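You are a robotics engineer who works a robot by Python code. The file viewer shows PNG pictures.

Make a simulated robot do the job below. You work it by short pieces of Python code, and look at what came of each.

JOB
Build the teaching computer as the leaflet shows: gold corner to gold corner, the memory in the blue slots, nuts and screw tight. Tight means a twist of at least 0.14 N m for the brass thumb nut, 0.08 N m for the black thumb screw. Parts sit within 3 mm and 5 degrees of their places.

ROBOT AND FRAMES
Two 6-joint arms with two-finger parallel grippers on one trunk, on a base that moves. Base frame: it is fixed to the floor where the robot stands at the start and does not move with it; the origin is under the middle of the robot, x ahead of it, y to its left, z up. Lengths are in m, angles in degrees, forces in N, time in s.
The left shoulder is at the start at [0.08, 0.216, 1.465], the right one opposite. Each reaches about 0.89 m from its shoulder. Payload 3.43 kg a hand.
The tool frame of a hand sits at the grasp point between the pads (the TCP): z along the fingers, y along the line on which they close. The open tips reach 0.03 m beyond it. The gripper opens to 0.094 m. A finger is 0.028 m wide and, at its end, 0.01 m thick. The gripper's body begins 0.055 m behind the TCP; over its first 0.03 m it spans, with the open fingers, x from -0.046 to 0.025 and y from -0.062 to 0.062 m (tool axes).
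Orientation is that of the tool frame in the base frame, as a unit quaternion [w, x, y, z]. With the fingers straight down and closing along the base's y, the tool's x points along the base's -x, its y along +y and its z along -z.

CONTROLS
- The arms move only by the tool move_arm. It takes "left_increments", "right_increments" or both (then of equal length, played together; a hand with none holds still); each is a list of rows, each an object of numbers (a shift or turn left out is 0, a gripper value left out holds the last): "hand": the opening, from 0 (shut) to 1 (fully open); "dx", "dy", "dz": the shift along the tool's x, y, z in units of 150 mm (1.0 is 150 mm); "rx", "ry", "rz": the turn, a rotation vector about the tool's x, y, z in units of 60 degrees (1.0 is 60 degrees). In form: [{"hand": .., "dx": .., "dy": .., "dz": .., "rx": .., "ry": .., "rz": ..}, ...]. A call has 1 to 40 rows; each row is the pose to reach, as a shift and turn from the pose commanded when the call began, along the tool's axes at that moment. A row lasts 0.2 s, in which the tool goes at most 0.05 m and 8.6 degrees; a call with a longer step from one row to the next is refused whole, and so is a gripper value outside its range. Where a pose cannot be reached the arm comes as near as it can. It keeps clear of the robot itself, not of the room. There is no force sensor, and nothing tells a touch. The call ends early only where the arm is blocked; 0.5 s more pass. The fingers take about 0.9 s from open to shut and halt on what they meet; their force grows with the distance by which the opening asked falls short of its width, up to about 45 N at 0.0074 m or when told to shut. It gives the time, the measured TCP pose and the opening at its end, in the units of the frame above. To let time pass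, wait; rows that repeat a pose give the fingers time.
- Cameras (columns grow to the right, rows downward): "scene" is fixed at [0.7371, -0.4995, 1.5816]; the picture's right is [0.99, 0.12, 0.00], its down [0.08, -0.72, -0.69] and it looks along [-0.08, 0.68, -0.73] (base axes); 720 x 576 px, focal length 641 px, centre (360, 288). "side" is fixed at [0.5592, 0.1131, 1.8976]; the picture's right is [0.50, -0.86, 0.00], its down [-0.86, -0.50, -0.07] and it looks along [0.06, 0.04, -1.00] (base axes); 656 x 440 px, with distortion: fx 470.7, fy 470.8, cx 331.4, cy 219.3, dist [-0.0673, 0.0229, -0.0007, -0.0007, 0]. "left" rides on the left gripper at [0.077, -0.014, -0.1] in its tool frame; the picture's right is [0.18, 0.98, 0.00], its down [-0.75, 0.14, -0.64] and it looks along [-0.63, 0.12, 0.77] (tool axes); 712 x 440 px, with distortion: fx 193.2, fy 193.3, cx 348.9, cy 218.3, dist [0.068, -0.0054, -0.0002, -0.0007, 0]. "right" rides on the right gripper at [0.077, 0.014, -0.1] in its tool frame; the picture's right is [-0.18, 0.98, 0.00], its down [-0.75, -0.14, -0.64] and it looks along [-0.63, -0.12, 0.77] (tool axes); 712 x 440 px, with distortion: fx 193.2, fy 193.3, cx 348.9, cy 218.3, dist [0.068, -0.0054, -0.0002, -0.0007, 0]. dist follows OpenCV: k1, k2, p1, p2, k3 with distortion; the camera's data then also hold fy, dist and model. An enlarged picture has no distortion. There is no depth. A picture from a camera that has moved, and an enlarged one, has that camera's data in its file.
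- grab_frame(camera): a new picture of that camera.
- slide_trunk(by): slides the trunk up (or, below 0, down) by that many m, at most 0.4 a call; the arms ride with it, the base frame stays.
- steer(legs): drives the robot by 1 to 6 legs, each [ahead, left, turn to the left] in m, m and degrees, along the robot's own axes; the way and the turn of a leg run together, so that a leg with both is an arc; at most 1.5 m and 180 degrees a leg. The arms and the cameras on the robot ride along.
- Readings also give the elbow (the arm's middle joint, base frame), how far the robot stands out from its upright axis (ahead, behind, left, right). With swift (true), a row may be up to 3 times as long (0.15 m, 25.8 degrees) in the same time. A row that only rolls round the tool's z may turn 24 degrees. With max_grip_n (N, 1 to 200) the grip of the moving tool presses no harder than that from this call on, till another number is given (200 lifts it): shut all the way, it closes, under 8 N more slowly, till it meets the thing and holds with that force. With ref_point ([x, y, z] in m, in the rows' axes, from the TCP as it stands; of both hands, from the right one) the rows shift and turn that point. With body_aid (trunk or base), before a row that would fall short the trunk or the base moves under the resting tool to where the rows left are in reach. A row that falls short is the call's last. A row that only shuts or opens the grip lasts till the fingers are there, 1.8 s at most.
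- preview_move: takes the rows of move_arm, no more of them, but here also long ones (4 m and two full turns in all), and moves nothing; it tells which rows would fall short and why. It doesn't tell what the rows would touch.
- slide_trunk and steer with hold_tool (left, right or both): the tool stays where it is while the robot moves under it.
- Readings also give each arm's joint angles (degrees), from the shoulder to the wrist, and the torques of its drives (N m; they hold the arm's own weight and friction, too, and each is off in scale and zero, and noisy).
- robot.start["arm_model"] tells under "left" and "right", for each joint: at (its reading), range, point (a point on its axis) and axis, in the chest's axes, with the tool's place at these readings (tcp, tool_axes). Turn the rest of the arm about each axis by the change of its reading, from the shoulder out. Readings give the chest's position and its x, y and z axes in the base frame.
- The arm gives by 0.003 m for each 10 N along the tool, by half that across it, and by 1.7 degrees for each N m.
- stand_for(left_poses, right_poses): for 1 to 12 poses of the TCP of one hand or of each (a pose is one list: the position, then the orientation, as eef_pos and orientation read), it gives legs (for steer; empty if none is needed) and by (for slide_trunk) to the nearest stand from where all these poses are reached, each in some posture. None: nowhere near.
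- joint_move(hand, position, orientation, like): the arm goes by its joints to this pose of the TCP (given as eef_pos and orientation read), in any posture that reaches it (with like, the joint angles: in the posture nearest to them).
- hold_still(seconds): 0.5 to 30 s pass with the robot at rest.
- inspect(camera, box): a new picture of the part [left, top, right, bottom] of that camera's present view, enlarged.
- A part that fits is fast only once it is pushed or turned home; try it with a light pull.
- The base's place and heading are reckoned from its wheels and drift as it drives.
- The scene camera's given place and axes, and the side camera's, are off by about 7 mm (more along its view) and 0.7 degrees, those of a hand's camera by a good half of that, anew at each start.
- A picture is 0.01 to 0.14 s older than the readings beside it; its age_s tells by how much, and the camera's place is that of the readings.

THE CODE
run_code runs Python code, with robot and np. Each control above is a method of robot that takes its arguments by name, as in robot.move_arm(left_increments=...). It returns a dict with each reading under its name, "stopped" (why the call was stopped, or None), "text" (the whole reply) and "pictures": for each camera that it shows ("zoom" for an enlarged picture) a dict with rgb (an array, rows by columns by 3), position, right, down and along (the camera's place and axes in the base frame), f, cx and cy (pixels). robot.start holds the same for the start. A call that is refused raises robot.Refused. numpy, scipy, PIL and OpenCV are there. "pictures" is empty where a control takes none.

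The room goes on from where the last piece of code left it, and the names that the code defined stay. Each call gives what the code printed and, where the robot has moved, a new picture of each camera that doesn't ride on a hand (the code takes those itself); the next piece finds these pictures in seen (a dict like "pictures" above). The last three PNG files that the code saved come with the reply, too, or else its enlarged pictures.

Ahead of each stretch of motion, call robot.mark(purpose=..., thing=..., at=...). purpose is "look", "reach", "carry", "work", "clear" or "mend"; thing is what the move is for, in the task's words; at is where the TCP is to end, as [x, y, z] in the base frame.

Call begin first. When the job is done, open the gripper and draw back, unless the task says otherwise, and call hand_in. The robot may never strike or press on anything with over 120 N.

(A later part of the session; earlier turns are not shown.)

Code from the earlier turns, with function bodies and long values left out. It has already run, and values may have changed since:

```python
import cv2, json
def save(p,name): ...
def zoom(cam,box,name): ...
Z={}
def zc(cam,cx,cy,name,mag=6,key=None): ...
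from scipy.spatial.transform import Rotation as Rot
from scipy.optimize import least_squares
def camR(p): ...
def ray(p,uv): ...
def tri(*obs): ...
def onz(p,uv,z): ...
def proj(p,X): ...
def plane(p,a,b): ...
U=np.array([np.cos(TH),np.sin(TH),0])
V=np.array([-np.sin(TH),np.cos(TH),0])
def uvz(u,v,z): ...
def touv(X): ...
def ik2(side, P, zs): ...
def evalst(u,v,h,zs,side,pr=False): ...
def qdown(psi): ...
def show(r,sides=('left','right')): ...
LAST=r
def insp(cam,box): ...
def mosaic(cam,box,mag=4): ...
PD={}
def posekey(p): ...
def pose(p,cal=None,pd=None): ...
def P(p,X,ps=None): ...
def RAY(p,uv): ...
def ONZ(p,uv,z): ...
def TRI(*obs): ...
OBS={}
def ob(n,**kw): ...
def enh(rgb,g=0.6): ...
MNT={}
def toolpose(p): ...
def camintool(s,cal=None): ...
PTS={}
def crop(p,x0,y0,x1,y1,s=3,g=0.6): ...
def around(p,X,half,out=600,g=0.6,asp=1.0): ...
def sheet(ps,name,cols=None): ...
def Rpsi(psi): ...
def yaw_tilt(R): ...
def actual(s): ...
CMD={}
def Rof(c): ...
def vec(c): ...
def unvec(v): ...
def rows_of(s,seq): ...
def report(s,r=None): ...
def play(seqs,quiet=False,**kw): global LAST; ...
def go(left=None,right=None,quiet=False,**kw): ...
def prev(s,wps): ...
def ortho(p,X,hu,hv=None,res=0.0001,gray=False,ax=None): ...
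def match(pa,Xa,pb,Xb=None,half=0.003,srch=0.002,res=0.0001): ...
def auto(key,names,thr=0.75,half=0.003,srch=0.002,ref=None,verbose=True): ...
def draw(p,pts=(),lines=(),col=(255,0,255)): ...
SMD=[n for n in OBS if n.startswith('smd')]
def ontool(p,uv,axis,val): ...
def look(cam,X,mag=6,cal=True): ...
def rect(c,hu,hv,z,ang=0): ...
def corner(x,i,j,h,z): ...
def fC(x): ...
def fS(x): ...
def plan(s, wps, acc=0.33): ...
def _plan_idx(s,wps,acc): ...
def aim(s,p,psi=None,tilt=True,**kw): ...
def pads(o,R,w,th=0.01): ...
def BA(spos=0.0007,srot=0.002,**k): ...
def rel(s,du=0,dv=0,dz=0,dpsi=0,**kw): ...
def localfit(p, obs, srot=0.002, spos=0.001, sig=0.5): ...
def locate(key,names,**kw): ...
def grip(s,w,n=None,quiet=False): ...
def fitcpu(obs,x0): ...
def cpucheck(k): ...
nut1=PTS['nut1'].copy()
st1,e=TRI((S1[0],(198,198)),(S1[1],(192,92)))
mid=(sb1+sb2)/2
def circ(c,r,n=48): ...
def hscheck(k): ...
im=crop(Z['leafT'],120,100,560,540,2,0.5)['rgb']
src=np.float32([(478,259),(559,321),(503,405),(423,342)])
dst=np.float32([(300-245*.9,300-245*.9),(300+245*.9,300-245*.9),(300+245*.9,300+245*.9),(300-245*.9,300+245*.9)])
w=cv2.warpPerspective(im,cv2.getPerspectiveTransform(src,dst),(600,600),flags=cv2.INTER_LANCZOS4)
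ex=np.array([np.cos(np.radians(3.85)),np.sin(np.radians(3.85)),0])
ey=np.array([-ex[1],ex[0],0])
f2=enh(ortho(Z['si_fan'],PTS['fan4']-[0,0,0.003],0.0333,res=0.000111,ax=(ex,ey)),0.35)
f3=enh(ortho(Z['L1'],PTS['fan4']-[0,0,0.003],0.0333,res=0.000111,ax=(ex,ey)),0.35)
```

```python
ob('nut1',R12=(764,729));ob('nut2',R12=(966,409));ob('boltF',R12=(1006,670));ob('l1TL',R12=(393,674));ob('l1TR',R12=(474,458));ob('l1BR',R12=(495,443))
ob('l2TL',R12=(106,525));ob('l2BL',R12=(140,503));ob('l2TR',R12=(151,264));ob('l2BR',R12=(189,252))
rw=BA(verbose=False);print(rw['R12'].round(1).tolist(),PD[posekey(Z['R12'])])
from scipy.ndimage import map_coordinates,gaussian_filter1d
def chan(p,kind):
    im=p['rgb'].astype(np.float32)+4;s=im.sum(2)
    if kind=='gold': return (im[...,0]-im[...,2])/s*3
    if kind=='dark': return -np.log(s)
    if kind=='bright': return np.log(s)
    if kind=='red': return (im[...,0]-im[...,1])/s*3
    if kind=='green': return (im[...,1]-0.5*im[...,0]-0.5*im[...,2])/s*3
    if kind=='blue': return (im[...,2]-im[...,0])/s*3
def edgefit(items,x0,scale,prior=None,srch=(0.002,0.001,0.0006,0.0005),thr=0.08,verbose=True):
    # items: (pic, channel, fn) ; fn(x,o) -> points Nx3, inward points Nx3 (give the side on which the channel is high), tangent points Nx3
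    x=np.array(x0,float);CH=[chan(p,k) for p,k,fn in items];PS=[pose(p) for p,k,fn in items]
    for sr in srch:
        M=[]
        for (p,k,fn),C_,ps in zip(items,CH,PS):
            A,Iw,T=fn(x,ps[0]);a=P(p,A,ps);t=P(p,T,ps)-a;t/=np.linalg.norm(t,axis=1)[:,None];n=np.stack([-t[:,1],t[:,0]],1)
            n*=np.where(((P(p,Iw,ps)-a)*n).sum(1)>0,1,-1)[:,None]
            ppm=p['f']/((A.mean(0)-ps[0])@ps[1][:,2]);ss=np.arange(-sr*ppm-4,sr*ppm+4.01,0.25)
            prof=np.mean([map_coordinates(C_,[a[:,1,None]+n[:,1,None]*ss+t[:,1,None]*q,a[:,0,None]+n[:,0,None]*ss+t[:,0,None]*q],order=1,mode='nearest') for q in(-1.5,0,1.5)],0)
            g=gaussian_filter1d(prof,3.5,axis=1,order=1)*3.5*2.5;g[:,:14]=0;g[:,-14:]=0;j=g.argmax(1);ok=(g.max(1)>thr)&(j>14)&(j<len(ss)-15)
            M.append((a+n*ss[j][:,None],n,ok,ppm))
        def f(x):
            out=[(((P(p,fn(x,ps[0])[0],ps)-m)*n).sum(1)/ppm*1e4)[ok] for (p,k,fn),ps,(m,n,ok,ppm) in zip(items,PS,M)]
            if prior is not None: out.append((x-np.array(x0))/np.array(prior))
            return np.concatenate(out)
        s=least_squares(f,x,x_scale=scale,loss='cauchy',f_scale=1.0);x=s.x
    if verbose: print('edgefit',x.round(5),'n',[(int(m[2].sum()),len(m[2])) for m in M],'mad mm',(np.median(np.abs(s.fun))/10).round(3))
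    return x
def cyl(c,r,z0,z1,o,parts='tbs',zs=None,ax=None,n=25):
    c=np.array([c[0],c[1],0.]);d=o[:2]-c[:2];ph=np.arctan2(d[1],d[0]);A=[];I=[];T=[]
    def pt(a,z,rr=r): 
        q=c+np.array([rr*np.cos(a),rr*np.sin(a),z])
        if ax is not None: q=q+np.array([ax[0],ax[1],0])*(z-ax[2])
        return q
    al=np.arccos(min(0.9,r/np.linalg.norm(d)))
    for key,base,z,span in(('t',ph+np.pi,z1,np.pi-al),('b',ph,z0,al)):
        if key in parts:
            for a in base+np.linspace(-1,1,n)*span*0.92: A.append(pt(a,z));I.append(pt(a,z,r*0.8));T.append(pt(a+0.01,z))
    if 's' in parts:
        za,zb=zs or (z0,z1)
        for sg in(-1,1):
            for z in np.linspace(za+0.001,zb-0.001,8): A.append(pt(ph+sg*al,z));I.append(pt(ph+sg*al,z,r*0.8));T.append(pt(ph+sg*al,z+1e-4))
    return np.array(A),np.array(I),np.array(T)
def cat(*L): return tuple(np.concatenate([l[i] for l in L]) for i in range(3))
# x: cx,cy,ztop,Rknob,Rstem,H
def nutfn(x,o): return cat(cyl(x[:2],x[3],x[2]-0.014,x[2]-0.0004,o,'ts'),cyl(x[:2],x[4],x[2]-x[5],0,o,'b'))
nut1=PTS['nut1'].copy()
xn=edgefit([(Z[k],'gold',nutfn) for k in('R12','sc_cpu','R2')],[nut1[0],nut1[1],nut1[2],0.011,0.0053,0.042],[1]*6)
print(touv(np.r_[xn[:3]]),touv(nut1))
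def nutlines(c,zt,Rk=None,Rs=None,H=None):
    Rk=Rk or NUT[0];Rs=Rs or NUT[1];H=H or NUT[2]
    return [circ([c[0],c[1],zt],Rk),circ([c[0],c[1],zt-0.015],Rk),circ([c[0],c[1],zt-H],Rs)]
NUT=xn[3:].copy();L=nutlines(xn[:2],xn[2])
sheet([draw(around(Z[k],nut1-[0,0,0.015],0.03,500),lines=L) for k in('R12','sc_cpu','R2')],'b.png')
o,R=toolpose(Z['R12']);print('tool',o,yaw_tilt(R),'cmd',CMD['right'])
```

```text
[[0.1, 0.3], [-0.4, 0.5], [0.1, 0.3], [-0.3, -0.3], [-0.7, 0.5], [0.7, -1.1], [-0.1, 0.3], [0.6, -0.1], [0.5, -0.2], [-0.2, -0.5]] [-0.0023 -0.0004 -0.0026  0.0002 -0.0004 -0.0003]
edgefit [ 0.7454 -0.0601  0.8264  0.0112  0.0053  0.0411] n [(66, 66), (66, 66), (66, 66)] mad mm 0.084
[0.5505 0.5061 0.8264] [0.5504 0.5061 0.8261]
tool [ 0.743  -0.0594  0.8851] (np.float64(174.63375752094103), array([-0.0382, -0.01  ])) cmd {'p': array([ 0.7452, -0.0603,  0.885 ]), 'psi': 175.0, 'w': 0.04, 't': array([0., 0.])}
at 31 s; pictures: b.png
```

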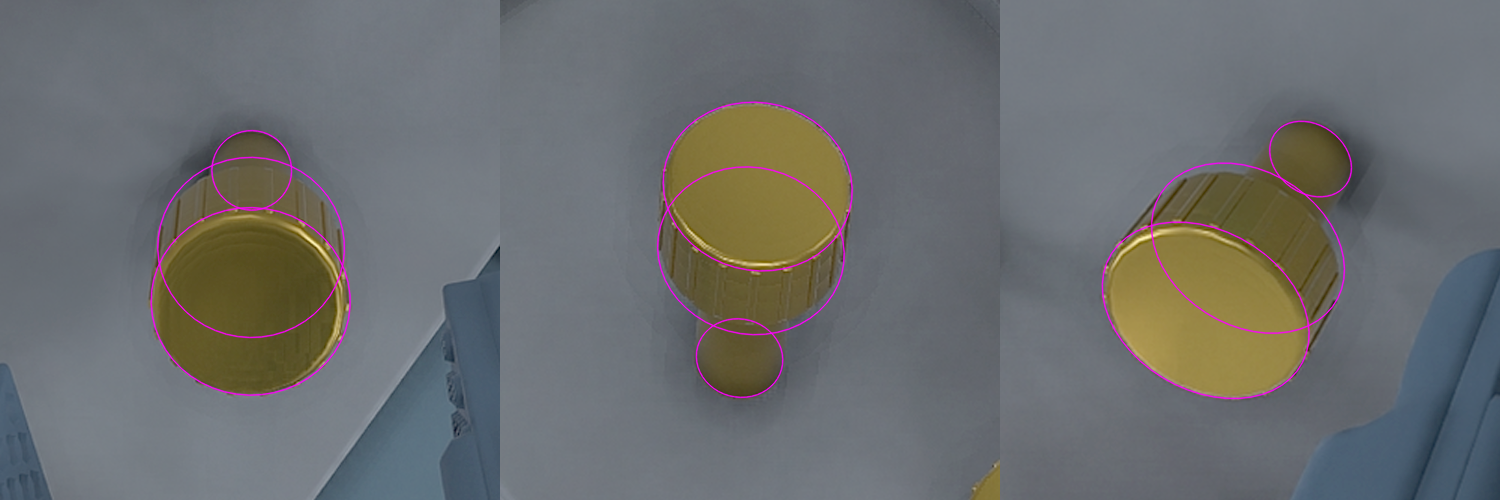

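```python
robot.mark(purpose='clear',thing='cooler',at=uvz(-0.09,0.80,0.905).tolist())
r=play({'left':[dict(CMD['left'],p=CMD['left']['p']+[0,0,0.0025],w=0.072)]*2},quiet=True,max_grip_n=30)
print(r['left_grip_width'])
WL=[dict(p=CMD['left']['p']*[1,1,0]+[0,0,0.905],r=0.02),dict(p=uvz(-0.09,0.80,0.905),psi=3.85)]
tg=np.array([xn[0]+0.0020,xn[1]-0.0008,0.8434])
WR=[dict(p=tg,w=0.034,v=0.015)]
robot.mark(purpose='reach',thing='brass thumb nut (right hand); the left hand clears',at=[float(xn[0]),float(xn[1]),0.8434])
r=go(left=WL,right=WR)
def nut_in_tool(key,x0=(0,0,0.017),H=None):
    # fit the nut in the tool frame from the hand picture alone
    p=dict(Z[key]);o,R=toolpose(p);c=o+R@np.array(x0)
    def fn(x,oo): return nutfn(np.r_[x,NUT],oo)
    x=edgefit([(p,'gold',fn)],c,[1]*3);t=R.T@(x-o);print('nut top in tool mm',(1000*t).round(2));return x,t
Z['R13']=mosaic('right',[290,90,420,210],6);x,t=nut_in_tool('R13')
sheet([draw(around(Z['R13'],x-[0,0,0.012],0.03,500),lines=nutlines(x,x[2])),around(look('scene',mid),mid+[0,0,0.02],0.07,500)],'a.png')
```

```text
0.0712
t 34.0 rows 12
left at [0.5248 0.6101 0.9034] uv [-0.0911  0.7996] psi 3.89 tilt [-0.3   0.03] | err mm [-1.04  0.48 -1.64] dpsi 0.04 | read-pic [ 1.5 -0.4  1.6] w 0.0712 
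   q [49.7, 14.6, 0.0, 94.2, 0.2, -109.0, -55.7] tau [0.0, 12.38, 0.04, 8.55, 0.11, -0.03, -0.1] chestz 1.3849
right at [ 0.7464 -0.0597  0.8428] uv [0.551  0.5071] psi 174.68 tilt [0.02 0.07] | err mm [-0.92  1.21 -0.59] dpsi -0.32 | read-pic [ 0.2 -0.  -0.2] w 0.0338 
   q [-10.3, 5.5, 0.0, 94.9, 0.0, -100.4, -154.4] tau [-0.6, 11.64, 0.46, 7.11, 0.28, 0.06, -0.03] chestz 1.3849
edgefit [ 0.7467 -0.0603  0.8273] n [(66, 66)] mad mm 0.071
nut top in tool mm [ 0.36  0.59 15.48]
at 34 s; pictures: scene, side, a.png
```

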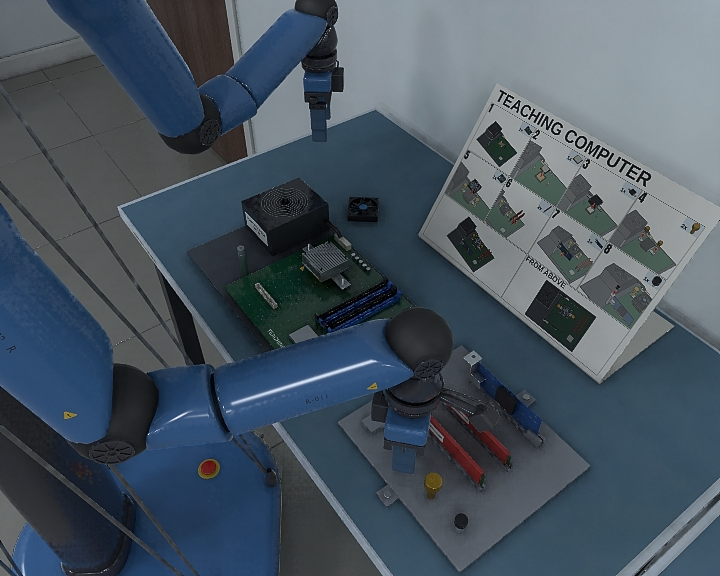

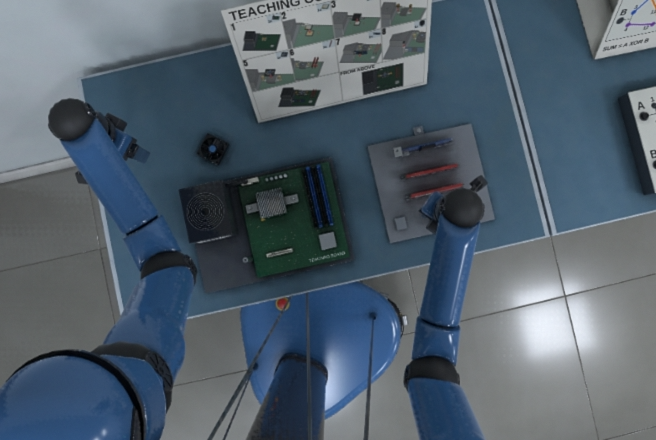

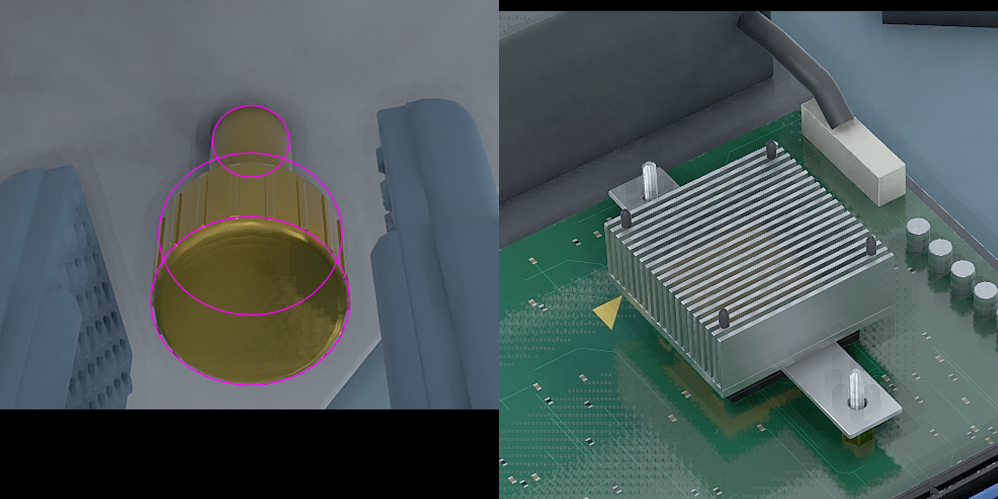

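```python
r=grip('right',0.0,15)
hov=np.r_[st1[:2]+[0.0008,-0.0005],0.8885]
W=[dict(p=CMD['right']['p']*[1,1,0]+[0,0,0.912],r=0.04),dict(p=np.r_[hov[:2],0.915],psi=236,r=0.018),dict(p=hov,v=0.012)]
prev('right',W)
if 0.019<r['right_grip_width']<0.024:
    robot.mark(purpose='carry',thing='brass thumb nut',at=[float(st1[0]),float(st1[1]),0.881])
    r=go(right=W)
    Z['R14']=mosaic('right',[200,10,520,235],6);Z['sc14']=look('scene',st1+[0,0,0.02])
    o,R=locate('R14',SMD,srch=0.003)
    sheet([around(Z['R14'],st1+[0,0,0.015],0.05,700),around(Z['sc14'],st1+[0,0,0.02],0.05,700)],'a.png')
```

```text
t 35.8 rows 1
right at [ 0.7465 -0.0601  0.8428] uv [0.5513 0.5069] psi 174.67 tilt [-0.04  0.07] | err mm [-0.81  0.81 -0.62] dpsi -0.33 | read-pic [ 0.1 -0.  -0.3] w 0.0209 
   q [-10.3, 5.5, 0.0, 94.9, -0.1, -100.4, -154.5] tau [0.07, 11.61, 0.6, 6.56, 0.25, 0.12, -0.09] chestz 1.3849
15 right hand would fall short: row 12, 13, 14, 15 (row 12: the arm would meet the robot's body; short by 0.025 m and 3.0 degrees; no clear posture reaches the last pose from here; it does with the base 0.0 m ahead and 0.1 to the left; it does with the tool turned by [8.0, 12.0, 0.0] degrees about the base axes; with body_aid the robot looks for a place from which the rows are in reach)
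t 38.7 rows 15
right at [0.5746 0.2665 0.9137] uv [0.1949 0.6027] psi -132.51 tilt [-0.11 -0.03] | err mm [ 25.25 -53.83  25.16] dpsi -8.51 | read-pic [ 0.2 -0.9 -1.2] w 0.0209 
   q [-57.1, 24.5, 0.0, 80.8, -0.1, -105.4, -160.4] tau [-0.14, 17.82, 0.51, 7.82, 0.36, 0.12, -0.01] chestz 1.3853
R14 40 mean shift mm [-0.    0.38] sd [0.26 0.3 ] []
localfit n 40 rms 1.04 corr [ 0.01  0.01 -0.08] [-0.36 -0.64 -0.97] tool uvz [0.195  0.602  0.9127] yaw/tilt -132.59 [-0.1  -0.02]
at 39 s; pictures: scene, side, a.png
```

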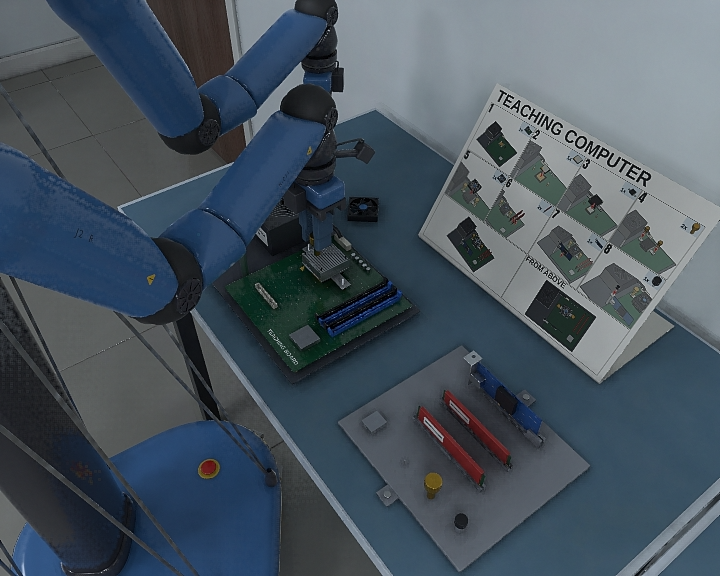

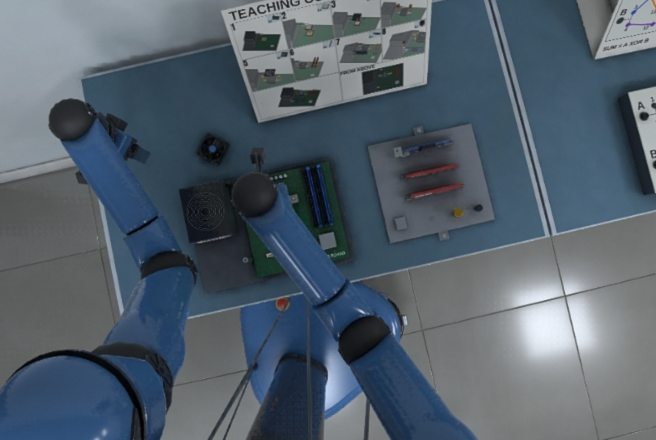

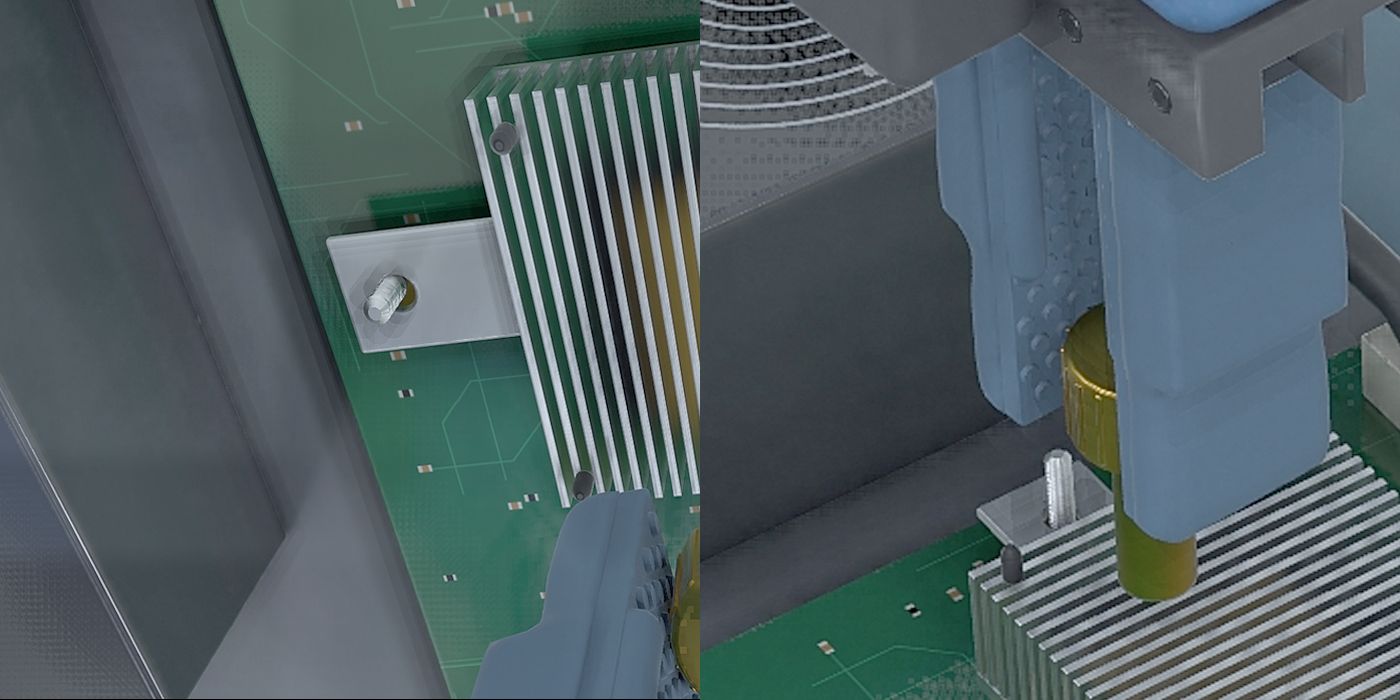

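```python
print(LAST['text'])
o,R=toolpose(Z['R14']);CMD['right']=dict(p=o+[0.0008,-0.0005,0.0005],psi=227.5,w=0.0,t=np.zeros(2))
def Rz(a): return Rot.from_euler('z',a,degrees=True).as_matrix()
B0=np.array([0.2643,0.0028,0]);H0=10.1
def test(s,X,psi,B,H,dz=0):
    Xc=B0+Rz(H0-H)@(np.array(X)-B)-[0,0,dz];ps=psi+H0-H;c=CMD[s]
    seq=[dict(c,p=c['p']+(Xc-c['p'])*f,psi=c['psi']+(ps-c['psi'])*f) for f in(0.25,0.5,0.75,1)]
    t=robot.preview_move(**{s+'_increments':rows_of(s,seq)})['text'];return 'ok' if 'every row' in t else t[:150]
TG=[('post',uvz(.111,.505,.885),60),('post',uvz(.111,.505,.92),240),('post',uvz(.111,.505,.885),-60),('slot',uvz(.18,.505,.84),135),('st1',uvz(.137,.62,.87),240),('st1',uvz(.137,.62,.92),-85),('nut2',uvz(.606,.506,.915),150),('nut2',uvz(.606,.506,.843),150),
    ('screw',uvz(.661,.506,.83),150),('ram',uvz(.56,.565,.91),135),('card',uvz(.56,.675,.84),135),('dimm',uvz(.315,.615,.84),220)]
for H,du in((43,0),(48,0)):
    print('heading',H,du,[(n,test('right',X,ps,B0+du*U,H,0.025)) for n,X,ps in TG])
    print([(n,test('left',X,ps,B0+du*U,H,0.025)) for n,X,ps in[('fan',uvz(.077,.783,.812),3.85),('top',uvz(.19,.62,.865),-47),('top',uvz(.19,.62,.92),-47)]])
```

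```text
time_s: 38.7
left_eef_pos: [0.526, 0.6073, 0.9049]
left_orientation: [0.0, -0.034, 0.999, -0.001]
left_grip_width: 0.0712
left_joint angles: [49.6, 14.5, 0.0, 94.4, 0.1, -109.0, -55.8]
left_joint torques: [0.36, 13.33, -0.05, 8.2, 0.13, -0.02, -0.18]
left_elbow: [0.3689, 0.3391, 1.0442]
right_eef_pos: [0.5748, 0.2656, 0.9125]
right_orientation: [0.0, 0.916, 0.402, 0.001]
right_grip_width: 0.0209
right_joint angles: [-57.1, 24.5, 0.0, 80.8, -0.1, -105.4, -160.4]
right_joint torques: [-0.14, 17.82, 0.51, 7.82, 0.36, 0.12, -0.01]
right_elbow: [0.4488, -0.0254, 1.0718]
right hand out of reach, approached as far as the arm can: row 12 (row 12: the arm would meet the robot's body; short by 0.027 m and 4.0 degrees)
right joints allow a turn about the tool's z of: [330.0, -10.0]
trunk travel left (down, up): [-0.716, 0.124]
robot x, y, heading: [0.2642, 0.0028, 10.1]
stands out: [0.449, 0.409, 0.604, 0.322]
chest position: [0.2631, 0.0033, 1.3853]
chest axes: [[0.9848, 0.1739, -0.0003], [-0.1739, 0.9848, 0.0003], [0.0003, -0.0002, 1.0]]
heading 43 0 [('post', 'ok'), ('post', 'ok'), ('post', 'ok'), ('slot', 'ok'), ('st1', 'ok'), ('st1', 'ok'), ('nut2', 'ok'), ('nut2', 'ok'), ('screw', 'ok'), ('ram', 'ok'), ('card', 'ok'), ('dimm', 'ok')]
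[('fan', 'left hand would fall short: row 2, 3, 4 (row 2: the arm would meet the other arm; short by 0.019 m and 1.0 degrees; no clear posture reaches the last '), ('top', 'left hand would fall short: row 2, 3, 4 (row 2: the arm would meet the other arm; short by 0.028 m and 4.0 degrees; the last pose is in reach with the'), ('top', 'left hand would fall short: row 2, 3, 4 (row 2: the arm would meet the other arm; short by 0.029 m and 4.0 degrees; the last pose is in reach with the')]
heading 48 0 [('post', 'ok'), ('post', 'ok'), ('post', 'ok'), ('slot', 'ok'), ('st1', 'ok'), ('st1', 'ok'), ('nut2', 'ok'), ('nut2', "right hand would fall short: row 4 (row 4: the arm would meet the robot's body; short by 0.132 m and 23.0 degrees; another posture of the arm reaches "), ('screw', "right hand would fall short: row 3, 4 (row 3: the arm would meet the robot's body; short by 0.004 m and 1.0 degrees; another posture of the arm reache"), ('ram', 'ok'), ('card', 'ok'), ('dimm', 'ok')]
[('fan', 'left hand would fall short: row 2, 3, 4 (row 2: the arm would meet the other arm; short by 0.044 m and 3.0 degrees; no clear posture reaches the last '), ('top', 'left hand would fall short: row 2, 3, 4 (row 2: the arm would meet the other arm; short by 0.046 m and 7.0 degrees; no clear posture reaches the last '), ('top', 'left hand would fall short: row 2, 3, 4 (row 2: the arm would meet the other arm; short by 0.047 m and 7.0 degrees; no clear posture reaches the last ')]
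at 39 s; pictures: scene, side
```

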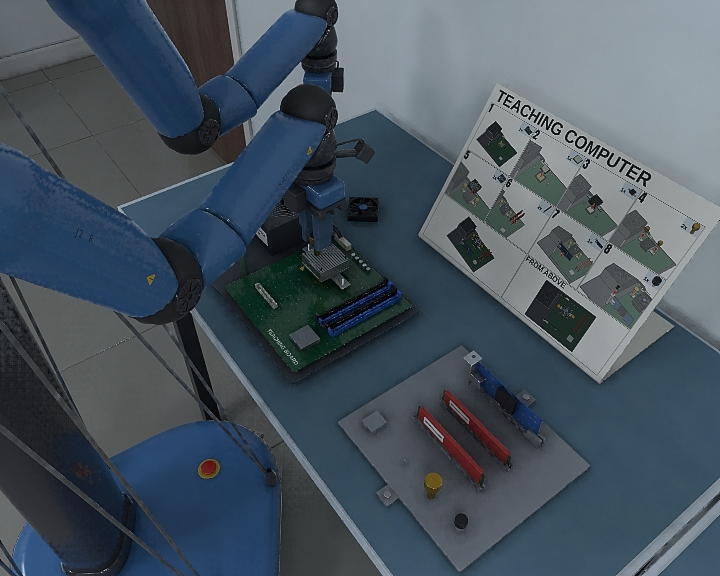

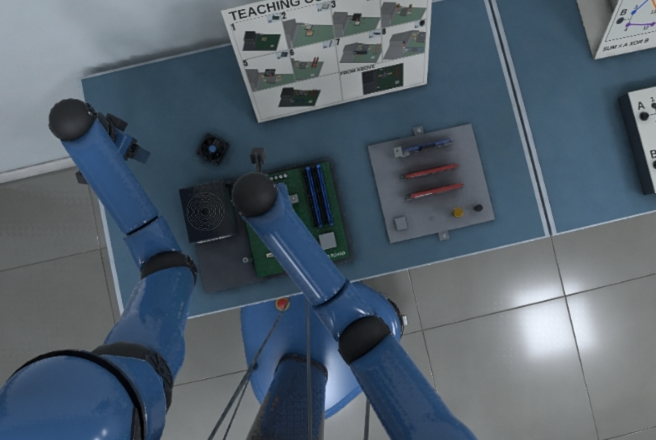

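```python
sh=B0+Rz(H0)@np.array([0.0796,-0.2156,0])
def okat(j,r,z):
    c=CMD['right'];seq=[]
    j0=57;r0=0.50;z0=c['p'][2]
    for f in(0.2,0.4,0.6,0.8,1.0):
        g=min(1,f*2.5);jj=j0+(0-j0)*g if f<=0.4 else j*(f-0.4)/0.6;rr=r0+(r-r0)*max(0,min(1,(f-0.2)/0.4));a=np.radians(H0+jj)
        seq.append(dict(c,p=np.array([sh[0]+rr*np.cos(a),sh[1]+rr*np.sin(a),z0+(z-z0)*g]),psi=227.5+jj-j0-20*g))
    return 'every row' in robot.preview_move(right_increments=rows_of('right',seq))['text']
for z in(0.81,0.885):
  for r_ in(0.33,0.37,0.41,0.45):
    lim=[]
    for sg in(1,-1):
        lo,hi=20,84
        for _ in range(5):
            m=(lo+hi)/2
            if okat(sg*m,r_,z): lo=m
            else: hi=m
        lim.append(sg*lo)
    print(z,r_,lim)
for H in(36,40,43):
  for dv in(0,-0.02):
    B=B0+dv*V;s_=B+Rz(H)@np.array([0.0796,-0.2156,0]);sl=B+Rz(H)@np.array([0.0796,0.2156,0])
    print(H,dv,[(n,round(np.degrees(np.arctan2(*(X-s_)[1::-1]))-H),round(np.hypot(*(X-s_)[:2]),3)) for n,X,ps in TG[2:5]+TG[7:]],'fan r',np.hypot(*(uvz(.077,.783,0)-sl)[:2]).round(3))
```

```text
0.81 0.33 [60.0, -82.0]
0.81 0.37 [56.0, -82.0]
0.81 0.41 [56.0, -82.0]
0.81 0.45 [56.0, -82.0]
0.885 0.33 [60.0, -82.0]
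0.885 0.37 [56.0, -82.0]
0.885 0.41 [56.0, -82.0]
0.885 0.45 [56.0, -82.0]
36 0 [('post', 55, np.float64(0.387)), ('slot', 48, np.float64(0.338)), ('st1', 42, np.float64(0.455)), ('nut2', -32, np.float64(0.328)), ('screw', -39, np.float64(0.365)), ('ram', -20, np.float64(0.353)), ('card', -14, np.float64(0.454)), ('dimm', 20, np.float64(0.376))] fan r 0.494
36 -0.02 [('post', 53, np.float64(0.4)), ('slot', 46, np.float64(0.353)), ('st1', 41, np.float64(0.472)), ('nut2', -30, np.float64(0.344)), ('screw', -36, np.float64(0.38)), ('ram', -19, np.float64(0.371)), ('card', -13, np.float64(0.473)), ('dimm', 19, np.float64(0.395))] fan r 0.513
40 0 [('post', 53, np.float64(0.373)), ('slot', 45, np.float64(0.324)), ('st1', 39, np.float64(0.44)), ('nut2', -38, np.float64(0.319)), ('screw', -45, np.float64(0.358)), ('ram', -26, np.float64(0.342)), ('card', -19, np.float64(0.441)), ('dimm', 16, np.float64(0.36))] fan r 0.509
40 -0.02 [('post', 50, np.float64(0.386)), ('slot', 43, np.float64(0.339)), ('st1', 37, np.float64(0.456)), ('nut2', -36, np.float64(0.335)), ('screw', -43, np.float64(0.372)), ('ram', -24, np.float64(0.359)), ('card', -18, np.float64(0.46)), ('dimm', 15, np.float64(0.379))] fan r 0.529
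43 0 [('post', 51, np.float64(0.363)), ('slot', 43, np.float64(0.313)), ('st1', 36, np.float64(0.429)), ('nut2', -43, np.float64(0.313)), ('screw', -50, np.float64(0.353)), ('ram', -30, np.float64(0.334)), ('card', -23, np.float64(0.432)), ('dimm', 13, np.float64(0.348))] fan r 0.521
43 -0.02 [('post', 48, np.float64(0.376)), ('slot', 40, np.float64(0.327)), ('st1', 35, np.float64(0.445)), ('nut2', -41, np.float64(0.328)), ('screw', -47, np.float64(0.366)), ('ram', -29, np.float64(0.351)), ('card', -22, np.float64(0.451)), ('dimm', 12, np.float64(0.367))] fan r 0.541
at 39 s; pictures: scene, side
```

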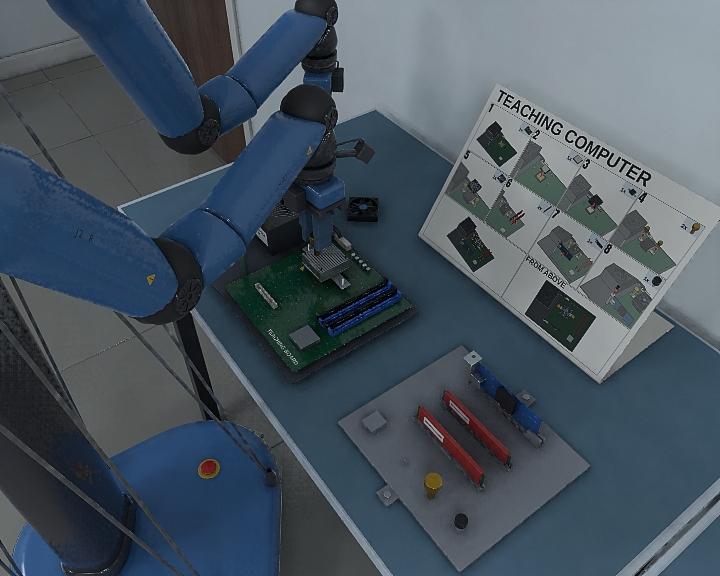

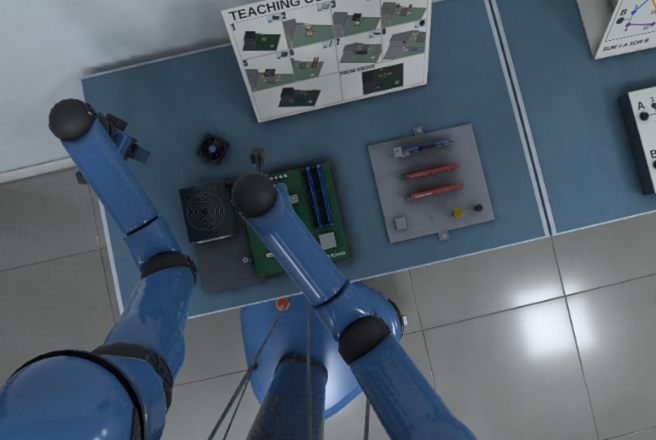

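```python
def go(left=None,right=None,quiet=False,**kw):
    seqs={s:plan(s,w) for s,w in(('left',left),('right',right)) if w}
    n=min(40,max(len(q) for q in seqs.values()))
    t=robot.preview_move(**{s+'_increments':rows_of(s,(q+[q[-1]]*n)[:n]) for s,q in seqs.items()})['text']
    if 'every row' not in t: raise RuntimeError(t)
    r=play(seqs,quiet,**kw)
    if 'out of reach' in r['text']: print(r['text'])
    return r
robot.mark(purpose='carry',thing='brass thumb nut',at=[float(st1[0]),float(st1[1]),0.881])
r=robot.slide_trunk(by=0.022);print(r['stopped'],r['right_eef_pos'],r['chest position'])
r=robot.steer(legs=[[-0.0191,-0.0061,30]],hold_tool='both');LAST=r;print(r['text'])
Z['R15']=mosaic('right',[200,10,520,235],6)
sheet([crop(Z['R15'],0,0,Z['R15']['rgb'].shape[1],Z['R15']['rgb'].shape[0],0.5,0.7)],'a.png')
```

```text
None [0.5765, 0.2658, 0.9352] [0.2632, 0.0031, 1.4059]
time_s: 44.4
left_eef_pos: [0.5333, 0.6069, 0.9278]
left_orientation: [0.0, -0.029, 1.0, 0.0]
left_grip_width: 0.0712
left_joint angles: [8.5, 30.7, 0.0, 69.5, 0.0, -100.2, -44.7]
left_joint torques: [0.39, 16.86, -0.03, 8.67, 0.11, -0.06, -0.14]
left_elbow: [0.3183, 0.3691, 1.1152]
right_eef_pos: [0.5783, 0.264, 0.9365]
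right_orientation: [-0.001, 0.918, 0.396, 0.001]
right_grip_width: 0.0209
right_joint angles: [-32.0, 10.2, 0.0, 101.9, -0.1, -112.0, -155.1]
right_joint torques: [-0.48, 13.42, 0.63, 7.0, 0.3, -0.01, -0.12]
right_elbow: [0.4796, -0.0288, 1.0561]
trunk travel left (down, up): [-0.738, 0.102]
robot x, y, heading: [0.2509, -0.0128, 39.4]
stands out: [0.659, 0.401, 0.38, 0.379]
chest position: [0.2498, -0.0086, 1.4058]
chest axes: [[0.7715, 0.6362, -0.0007], [-0.6362, 0.7715, -0.0001], [0.0005, 0.0005, 1.0]]
at 44 s; pictures: scene, side, a.png
```

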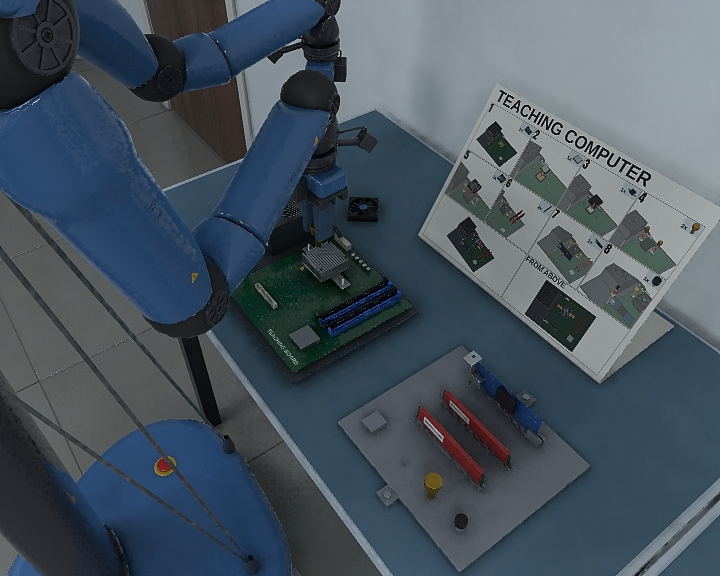

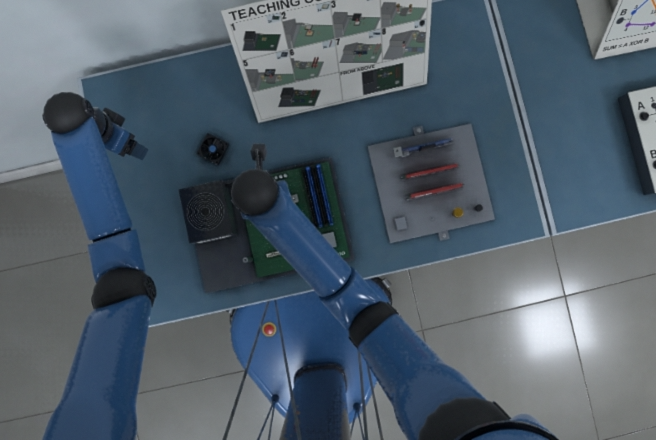

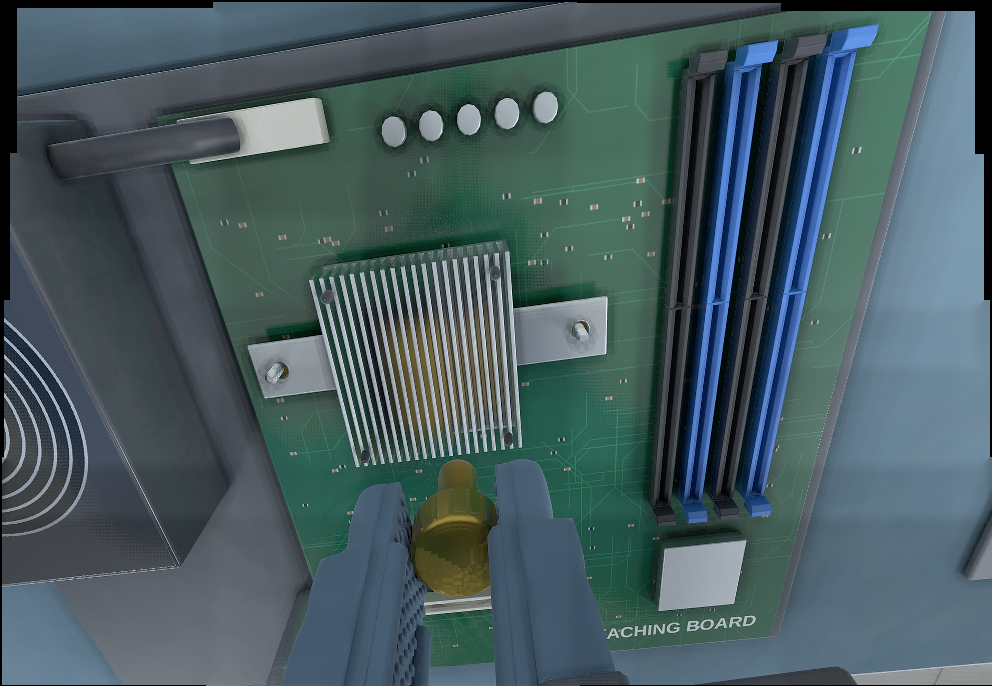

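```python
def locate(key,names=None,srot=0.002,spos=0.001,tol=1.2,**kw):
    names=names or SMD;kw.setdefault('srch',0.003)
    for n in names: OBS[n].pop(key,None)
    got=[g[0] for g in auto(key,names,verbose=False,**kw)];p=Z[key]
    import io,contextlib
    for it in range(3):
        with contextlib.redirect_stdout(io.StringIO()): localfit(p,[(p,PTS[n],OBS[n][key]) for n in got],srot,spos)
        e=np.array([np.linalg.norm(P(p,PTS[n])[0]-OBS[n][key]) for n in got]);lim=max(tol,2.5*np.median(e)) if it<2 else tol*1.5
        for n,x in zip(list(got),e):
            if x>lim: got.remove(n);OBS[n].pop(key)
    return localfit(p,[(p,PTS[n],OBS[n][key]) for n in got],srot,spos)
o,R=locate('R14')
o,R=locate('R15',srot=0.02,spos=0.01,srch=0.006)
o,R=locate('R15',srot=0.02,spos=0.01,srch=0.002)
p=Z['R15'];t,M=MNT['right'];Rt=camR(p)@M.T;ot=np.array(p['position'])-Rt@t
print('picture pose',ot,yaw_tilt(Rt),'true',o,yaw_tilt(R),'reading',LAST['right_eef_pos'])
```

```text
localfit n 39 rms 0.17 corr [ 0.01  0.01 -0.08] [-0.35 -0.63 -1.  ] tool uvz [0.195  0.602  0.9127] yaw/tilt -132.59 [-0.11 -0.01]
localfit n 43 rms 0.18 corr [0.02 0.08 0.08] [-1.03 -0.73 -0.14] tool uvz [0.199  0.6029 0.9351] yaw/tilt -133.41 [ 0.   -0.01]
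localfit n 43 rms 0.17 corr [0.02 0.08 0.08] [-1.04 -0.73 -0.15] tool uvz [0.199  0.6029 0.935 ] yaw/tilt -133.41 [ 0.   -0.01]
picture pose [0.5787 0.2644 0.9351] (np.float64(-133.4905202701408), array([-0.0172, -0.0886])) true [0.5776 0.2636 0.935 ] (np.float64(-133.4112699967652), array([ 0.0019, -0.0078])) reading [0.5783, 0.264, 0.9365]
at 44 s; pictures: none, as the robot has not moved
```

```python
CMD['right']=dict(p=o.copy(),psi=226.6,w=0.0,t=np.zeros(2))
oL,RL=actual('left');CMD['left']=dict(p=(oL+np.array(LAST['left_eef_pos']))/2+[-0.0005,-0.0005,0],psi=yaw_tilt(RL)[0]+0.05,w=0.072,t=np.zeros(2));print(CMD['left'])
hov=np.r_[st1[:2],0.8873]
r=go(right=[dict(p=np.r_[hov[:2],0.912],psi=240,r=0.018),dict(p=hov,v=0.012)])
def nutpose(key,skey,guess,tilt=False):
    o,R=toolpose(Z[key]);c=o+R@np.array(guess)
    def fh(x,oo): return nutfn2(x,oo,'hand')
    def fs(x,oo): return nutfn2(x,oo,'scene')
    x=edgefit([(Z[key],'gold',fh),(Z[skey],'gold',fs)],np.r_[c,0,0],[1,1,1,30,30],prior=[1,1,1,0.01,0.01])
    top=x[:3];bot=top+np.array([-x[3]*NUT[2],-x[4]*NUT[2],-NUT[2]])
    print('top in tool',(1000*R.T@(top-o)).round(2),'bottom in tool',(1000*R.T@(bot-o)).round(2),'tilt deg',np.degrees(x[3:]).round(2),'bottom uvz',touv(bot).round(5))
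    return top,bot
def nutfn2(x,o,kind):
    ax=(x[3],x[4],x[2]);zb=x[2]-NUT[2]
    return cat(cyl(x[:2],NUT[0],x[2]-0.013,x[2]-0.0004,o,'t' if kind=='hand' else 'tbs',ax=ax),cyl(x[:2],NUT[1],zb,0,o,'bs',zs=(zb+0.0005,zb+0.012),ax=ax))
Z['R16']=mosaic('right',[230,10,520,225],6);Z['sc16']=look('scene',st1+[0,0,0.02])
o,R=locate('R16')
top,bot=nutpose('R16','sc16',(0,0,0.0165));print('off',1000*touv(bot-st1))
L=[circ(top,NUT[0]),circ(bot,NUT[1])]
sheet([draw(around(Z['R16'],st1+[0,0,0.015],0.035,700),[st1],L),draw(around(Z['sc16'],st1+[0,0,0.02],0.035,700),[st1],L)],'a.png')
```

```text
{'p': array([0.5326, 0.6068, 0.9269]), 'psi': np.float64(3.326715010028461), 'w': 0.072, 't': array([0., 0.])}
t 45.8 rows 5
right at [0.5503 0.3209 0.8881] uv [0.1385 0.6218] psi -120.10 tilt [-0.07 -0.04] | err mm [1.75 0.08 0.84] dpsi -0.10 | read-pic [-1.2 -1.8 -0.6] w 0.0209 
   q [-37.8, 16.3, 0.0, 84.8, -0.1, -101.1, -162.6] tau [-0.26, 15.08, 0.64, 7.81, 0.2, 0.13, -0.09] chestz 1.4073
localfit n 26 rms 0.2 corr [-0.05  0.05 -0.05] [-1.69 -0.78 -0.64] tool uvz [0.1378 0.6199 0.8876] yaw/tilt -120.15 [-0.12  0.01]
edgefit [ 0.5483  0.3196  0.872   0.0068 -0.0046] n [(55, 66), (67, 107)] mad mm 0.067
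top in tool [-0.39  0.07 15.58] bottom in tool [-0.29 -0.31 56.65] tilt deg [ 0.39 -0.27] bottom uvz [0.1377 0.6194 0.8309]
off [ 0.3601 -1.0162  5.2344]
at 46 s; pictures: scene, side, a.png
```

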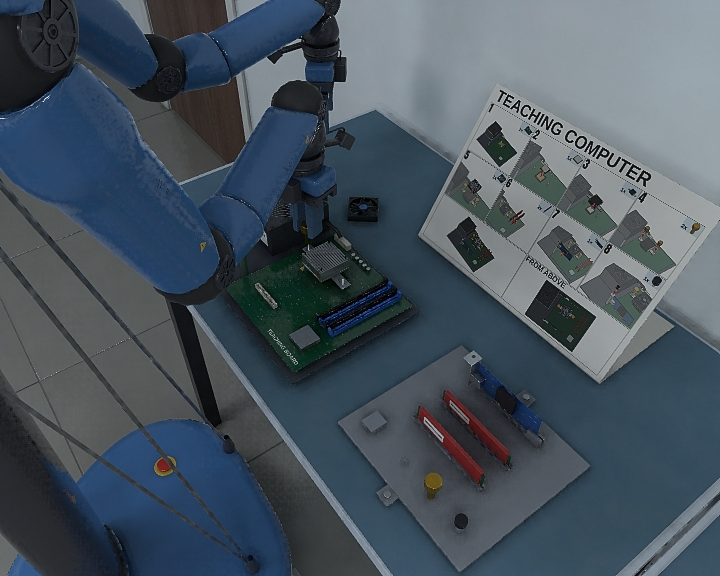

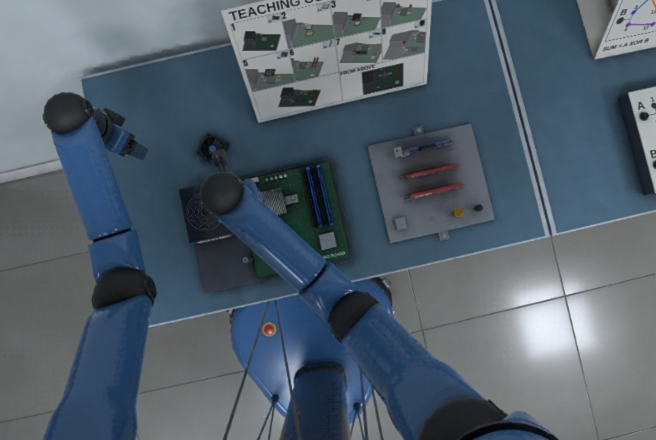

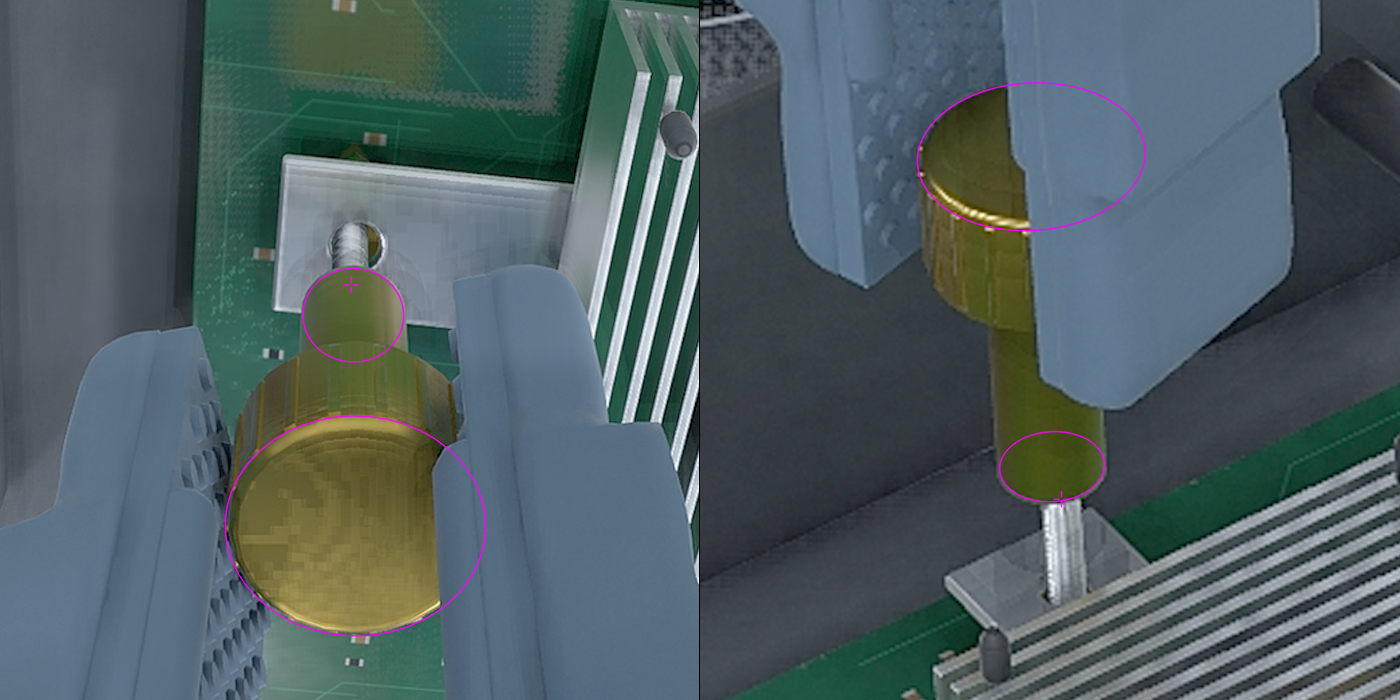

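```python
r=go(right=[rel('right',-0.0003,0.0008,-0.003,v=0.004,r=0.001),rel('right',-0.0003,0.0008,-0.0092,v=0.003)])
NG=[(0,0,0.0156)]
def nutcheck(k,st,show=True):
    Z['R'+k]=mosaic('right',[230,10,520,225],6);Z['sc'+k]=look('scene',st+[0,0,0.015])
    o,R=locate('R'+k)
    top,bot=nutpose('R'+k,'sc'+k,NG[-1]);print('bottom - stud tip mm',(1000*touv(bot-st)).round(2),'above bar',round(1000*(bot[2]-0.8138),2),'tool-cmd',(1000*touv(o-CMD['right']['p'])).round(2))
    NG.append(R.T@(top-o))
    L=[circ(top,NUT[0]),circ(bot,NUT[1])]
    if show: sheet([draw(around(Z['R'+k],st+[0,0,0.01],0.035,500),[st],L),draw(around(Z['sc'+k],st+[0,0,0.012],0.035,500),[st],L)],'a.png')
    return top,bot,o,R
_=nutcheck('17',st1)
```

```text
t 46.7 rows 3
right at [0.5506 0.3207 0.8788] uv [0.1388 0.6219] psi -120.25 tilt [-0.19 -0.09] | err mm [ 1.68 -0.86  0.72] dpsi -0.25 | read-pic [-1.4  0.1 -0.2] w 0.0209 
   q [-37.7, 16.3, 0.0, 83.0, -0.1, -99.4, -162.6] tau [-0.33, 15.65, 0.55, 7.67, 0.26, 0.06, -0.05] chestz 1.4073
localfit n 24 rms 0.21 corr [0.07 0.07 0.07] [-1.78  0.19 -1.04] tool uvz [0.1374 0.6207 0.8778] yaw/tilt -120.18 [-0.13 -0.02]
edgefit [ 0.5487  0.3205  0.8622  0.0062 -0.007 ] n [(57, 66), (67, 107)] mad mm 0.078
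top in tool [-0.45  0.1  15.61] bottom in tool [-0.25 -0.32 56.67] tilt deg [ 0.35 -0.4 ] bottom uvz [0.1373 0.6203 0.8211]
bottom - stud tip mm [-0.07 -0.13 -4.61] above bar 7.3 tool-cmd [ 0.36 -0.52 -0.33]
at 47 s; pictures: scene, side, a.png
```

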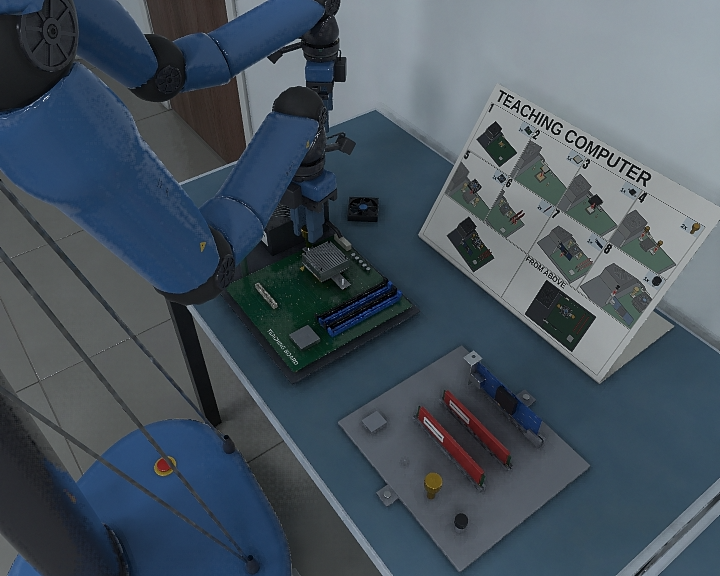

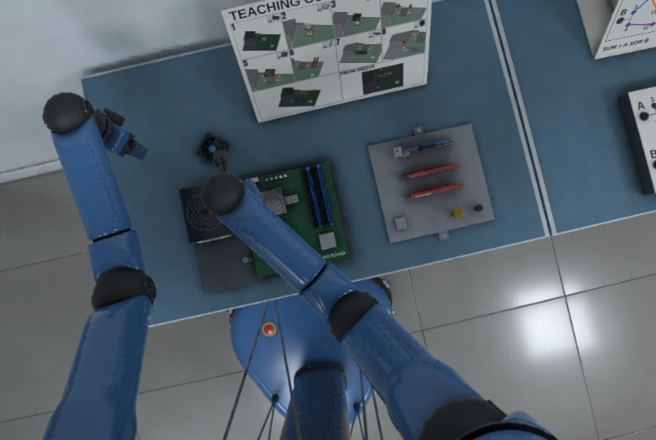

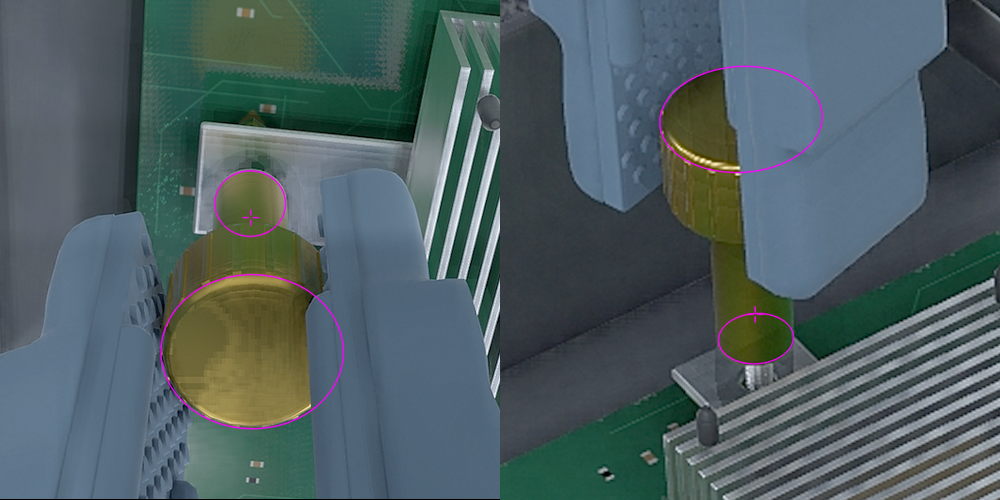

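```python
r=go(right=[rel('right',0,0,-0.006,v=0.003)])
_=nutcheck('18',st1)
```

```text
t 47.5 rows 3
right at [0.5497 0.322  0.8745] uv [0.1372 0.6221] psi -120.23 tilt [-0.02 -0.17] | err mm [0.76 0.43 2.37] dpsi -0.23 | read-pic [-0.9 -1.6  1.2] w 0.0209 
   q [-37.7, 16.4, 0.0, 82.2, -0.1, -98.6, -162.6] tau [-0.45, 14.93, 0.77, 6.89, 0.24, 0.27, -0.08] chestz 1.4057
localfit n 22 rms 0.2 corr [-0.05  0.13  0.04] [-0.92 -0.58 -0.68] tool uvz [0.137  0.6208 0.874 ] yaw/tilt -120.19 [-0.07 -0.04]
edgefit [ 0.5485  0.3207  0.8582  0.0013 -0.0072] n [(58, 66), (68, 107)] mad mm 0.078
top in tool [-0.54  0.17 15.77] bottom in tool [-0.29 -0.07 56.83] tilt deg [ 0.07 -0.41] bottom uvz [0.1371 0.6205 0.8171]
bottom - stud tip mm [-0.24  0.05 -8.59] above bar 3.32 tool-cmd [-0.04 -0.44  1.85]
at 48 s; pictures: scene, side, a.png
```

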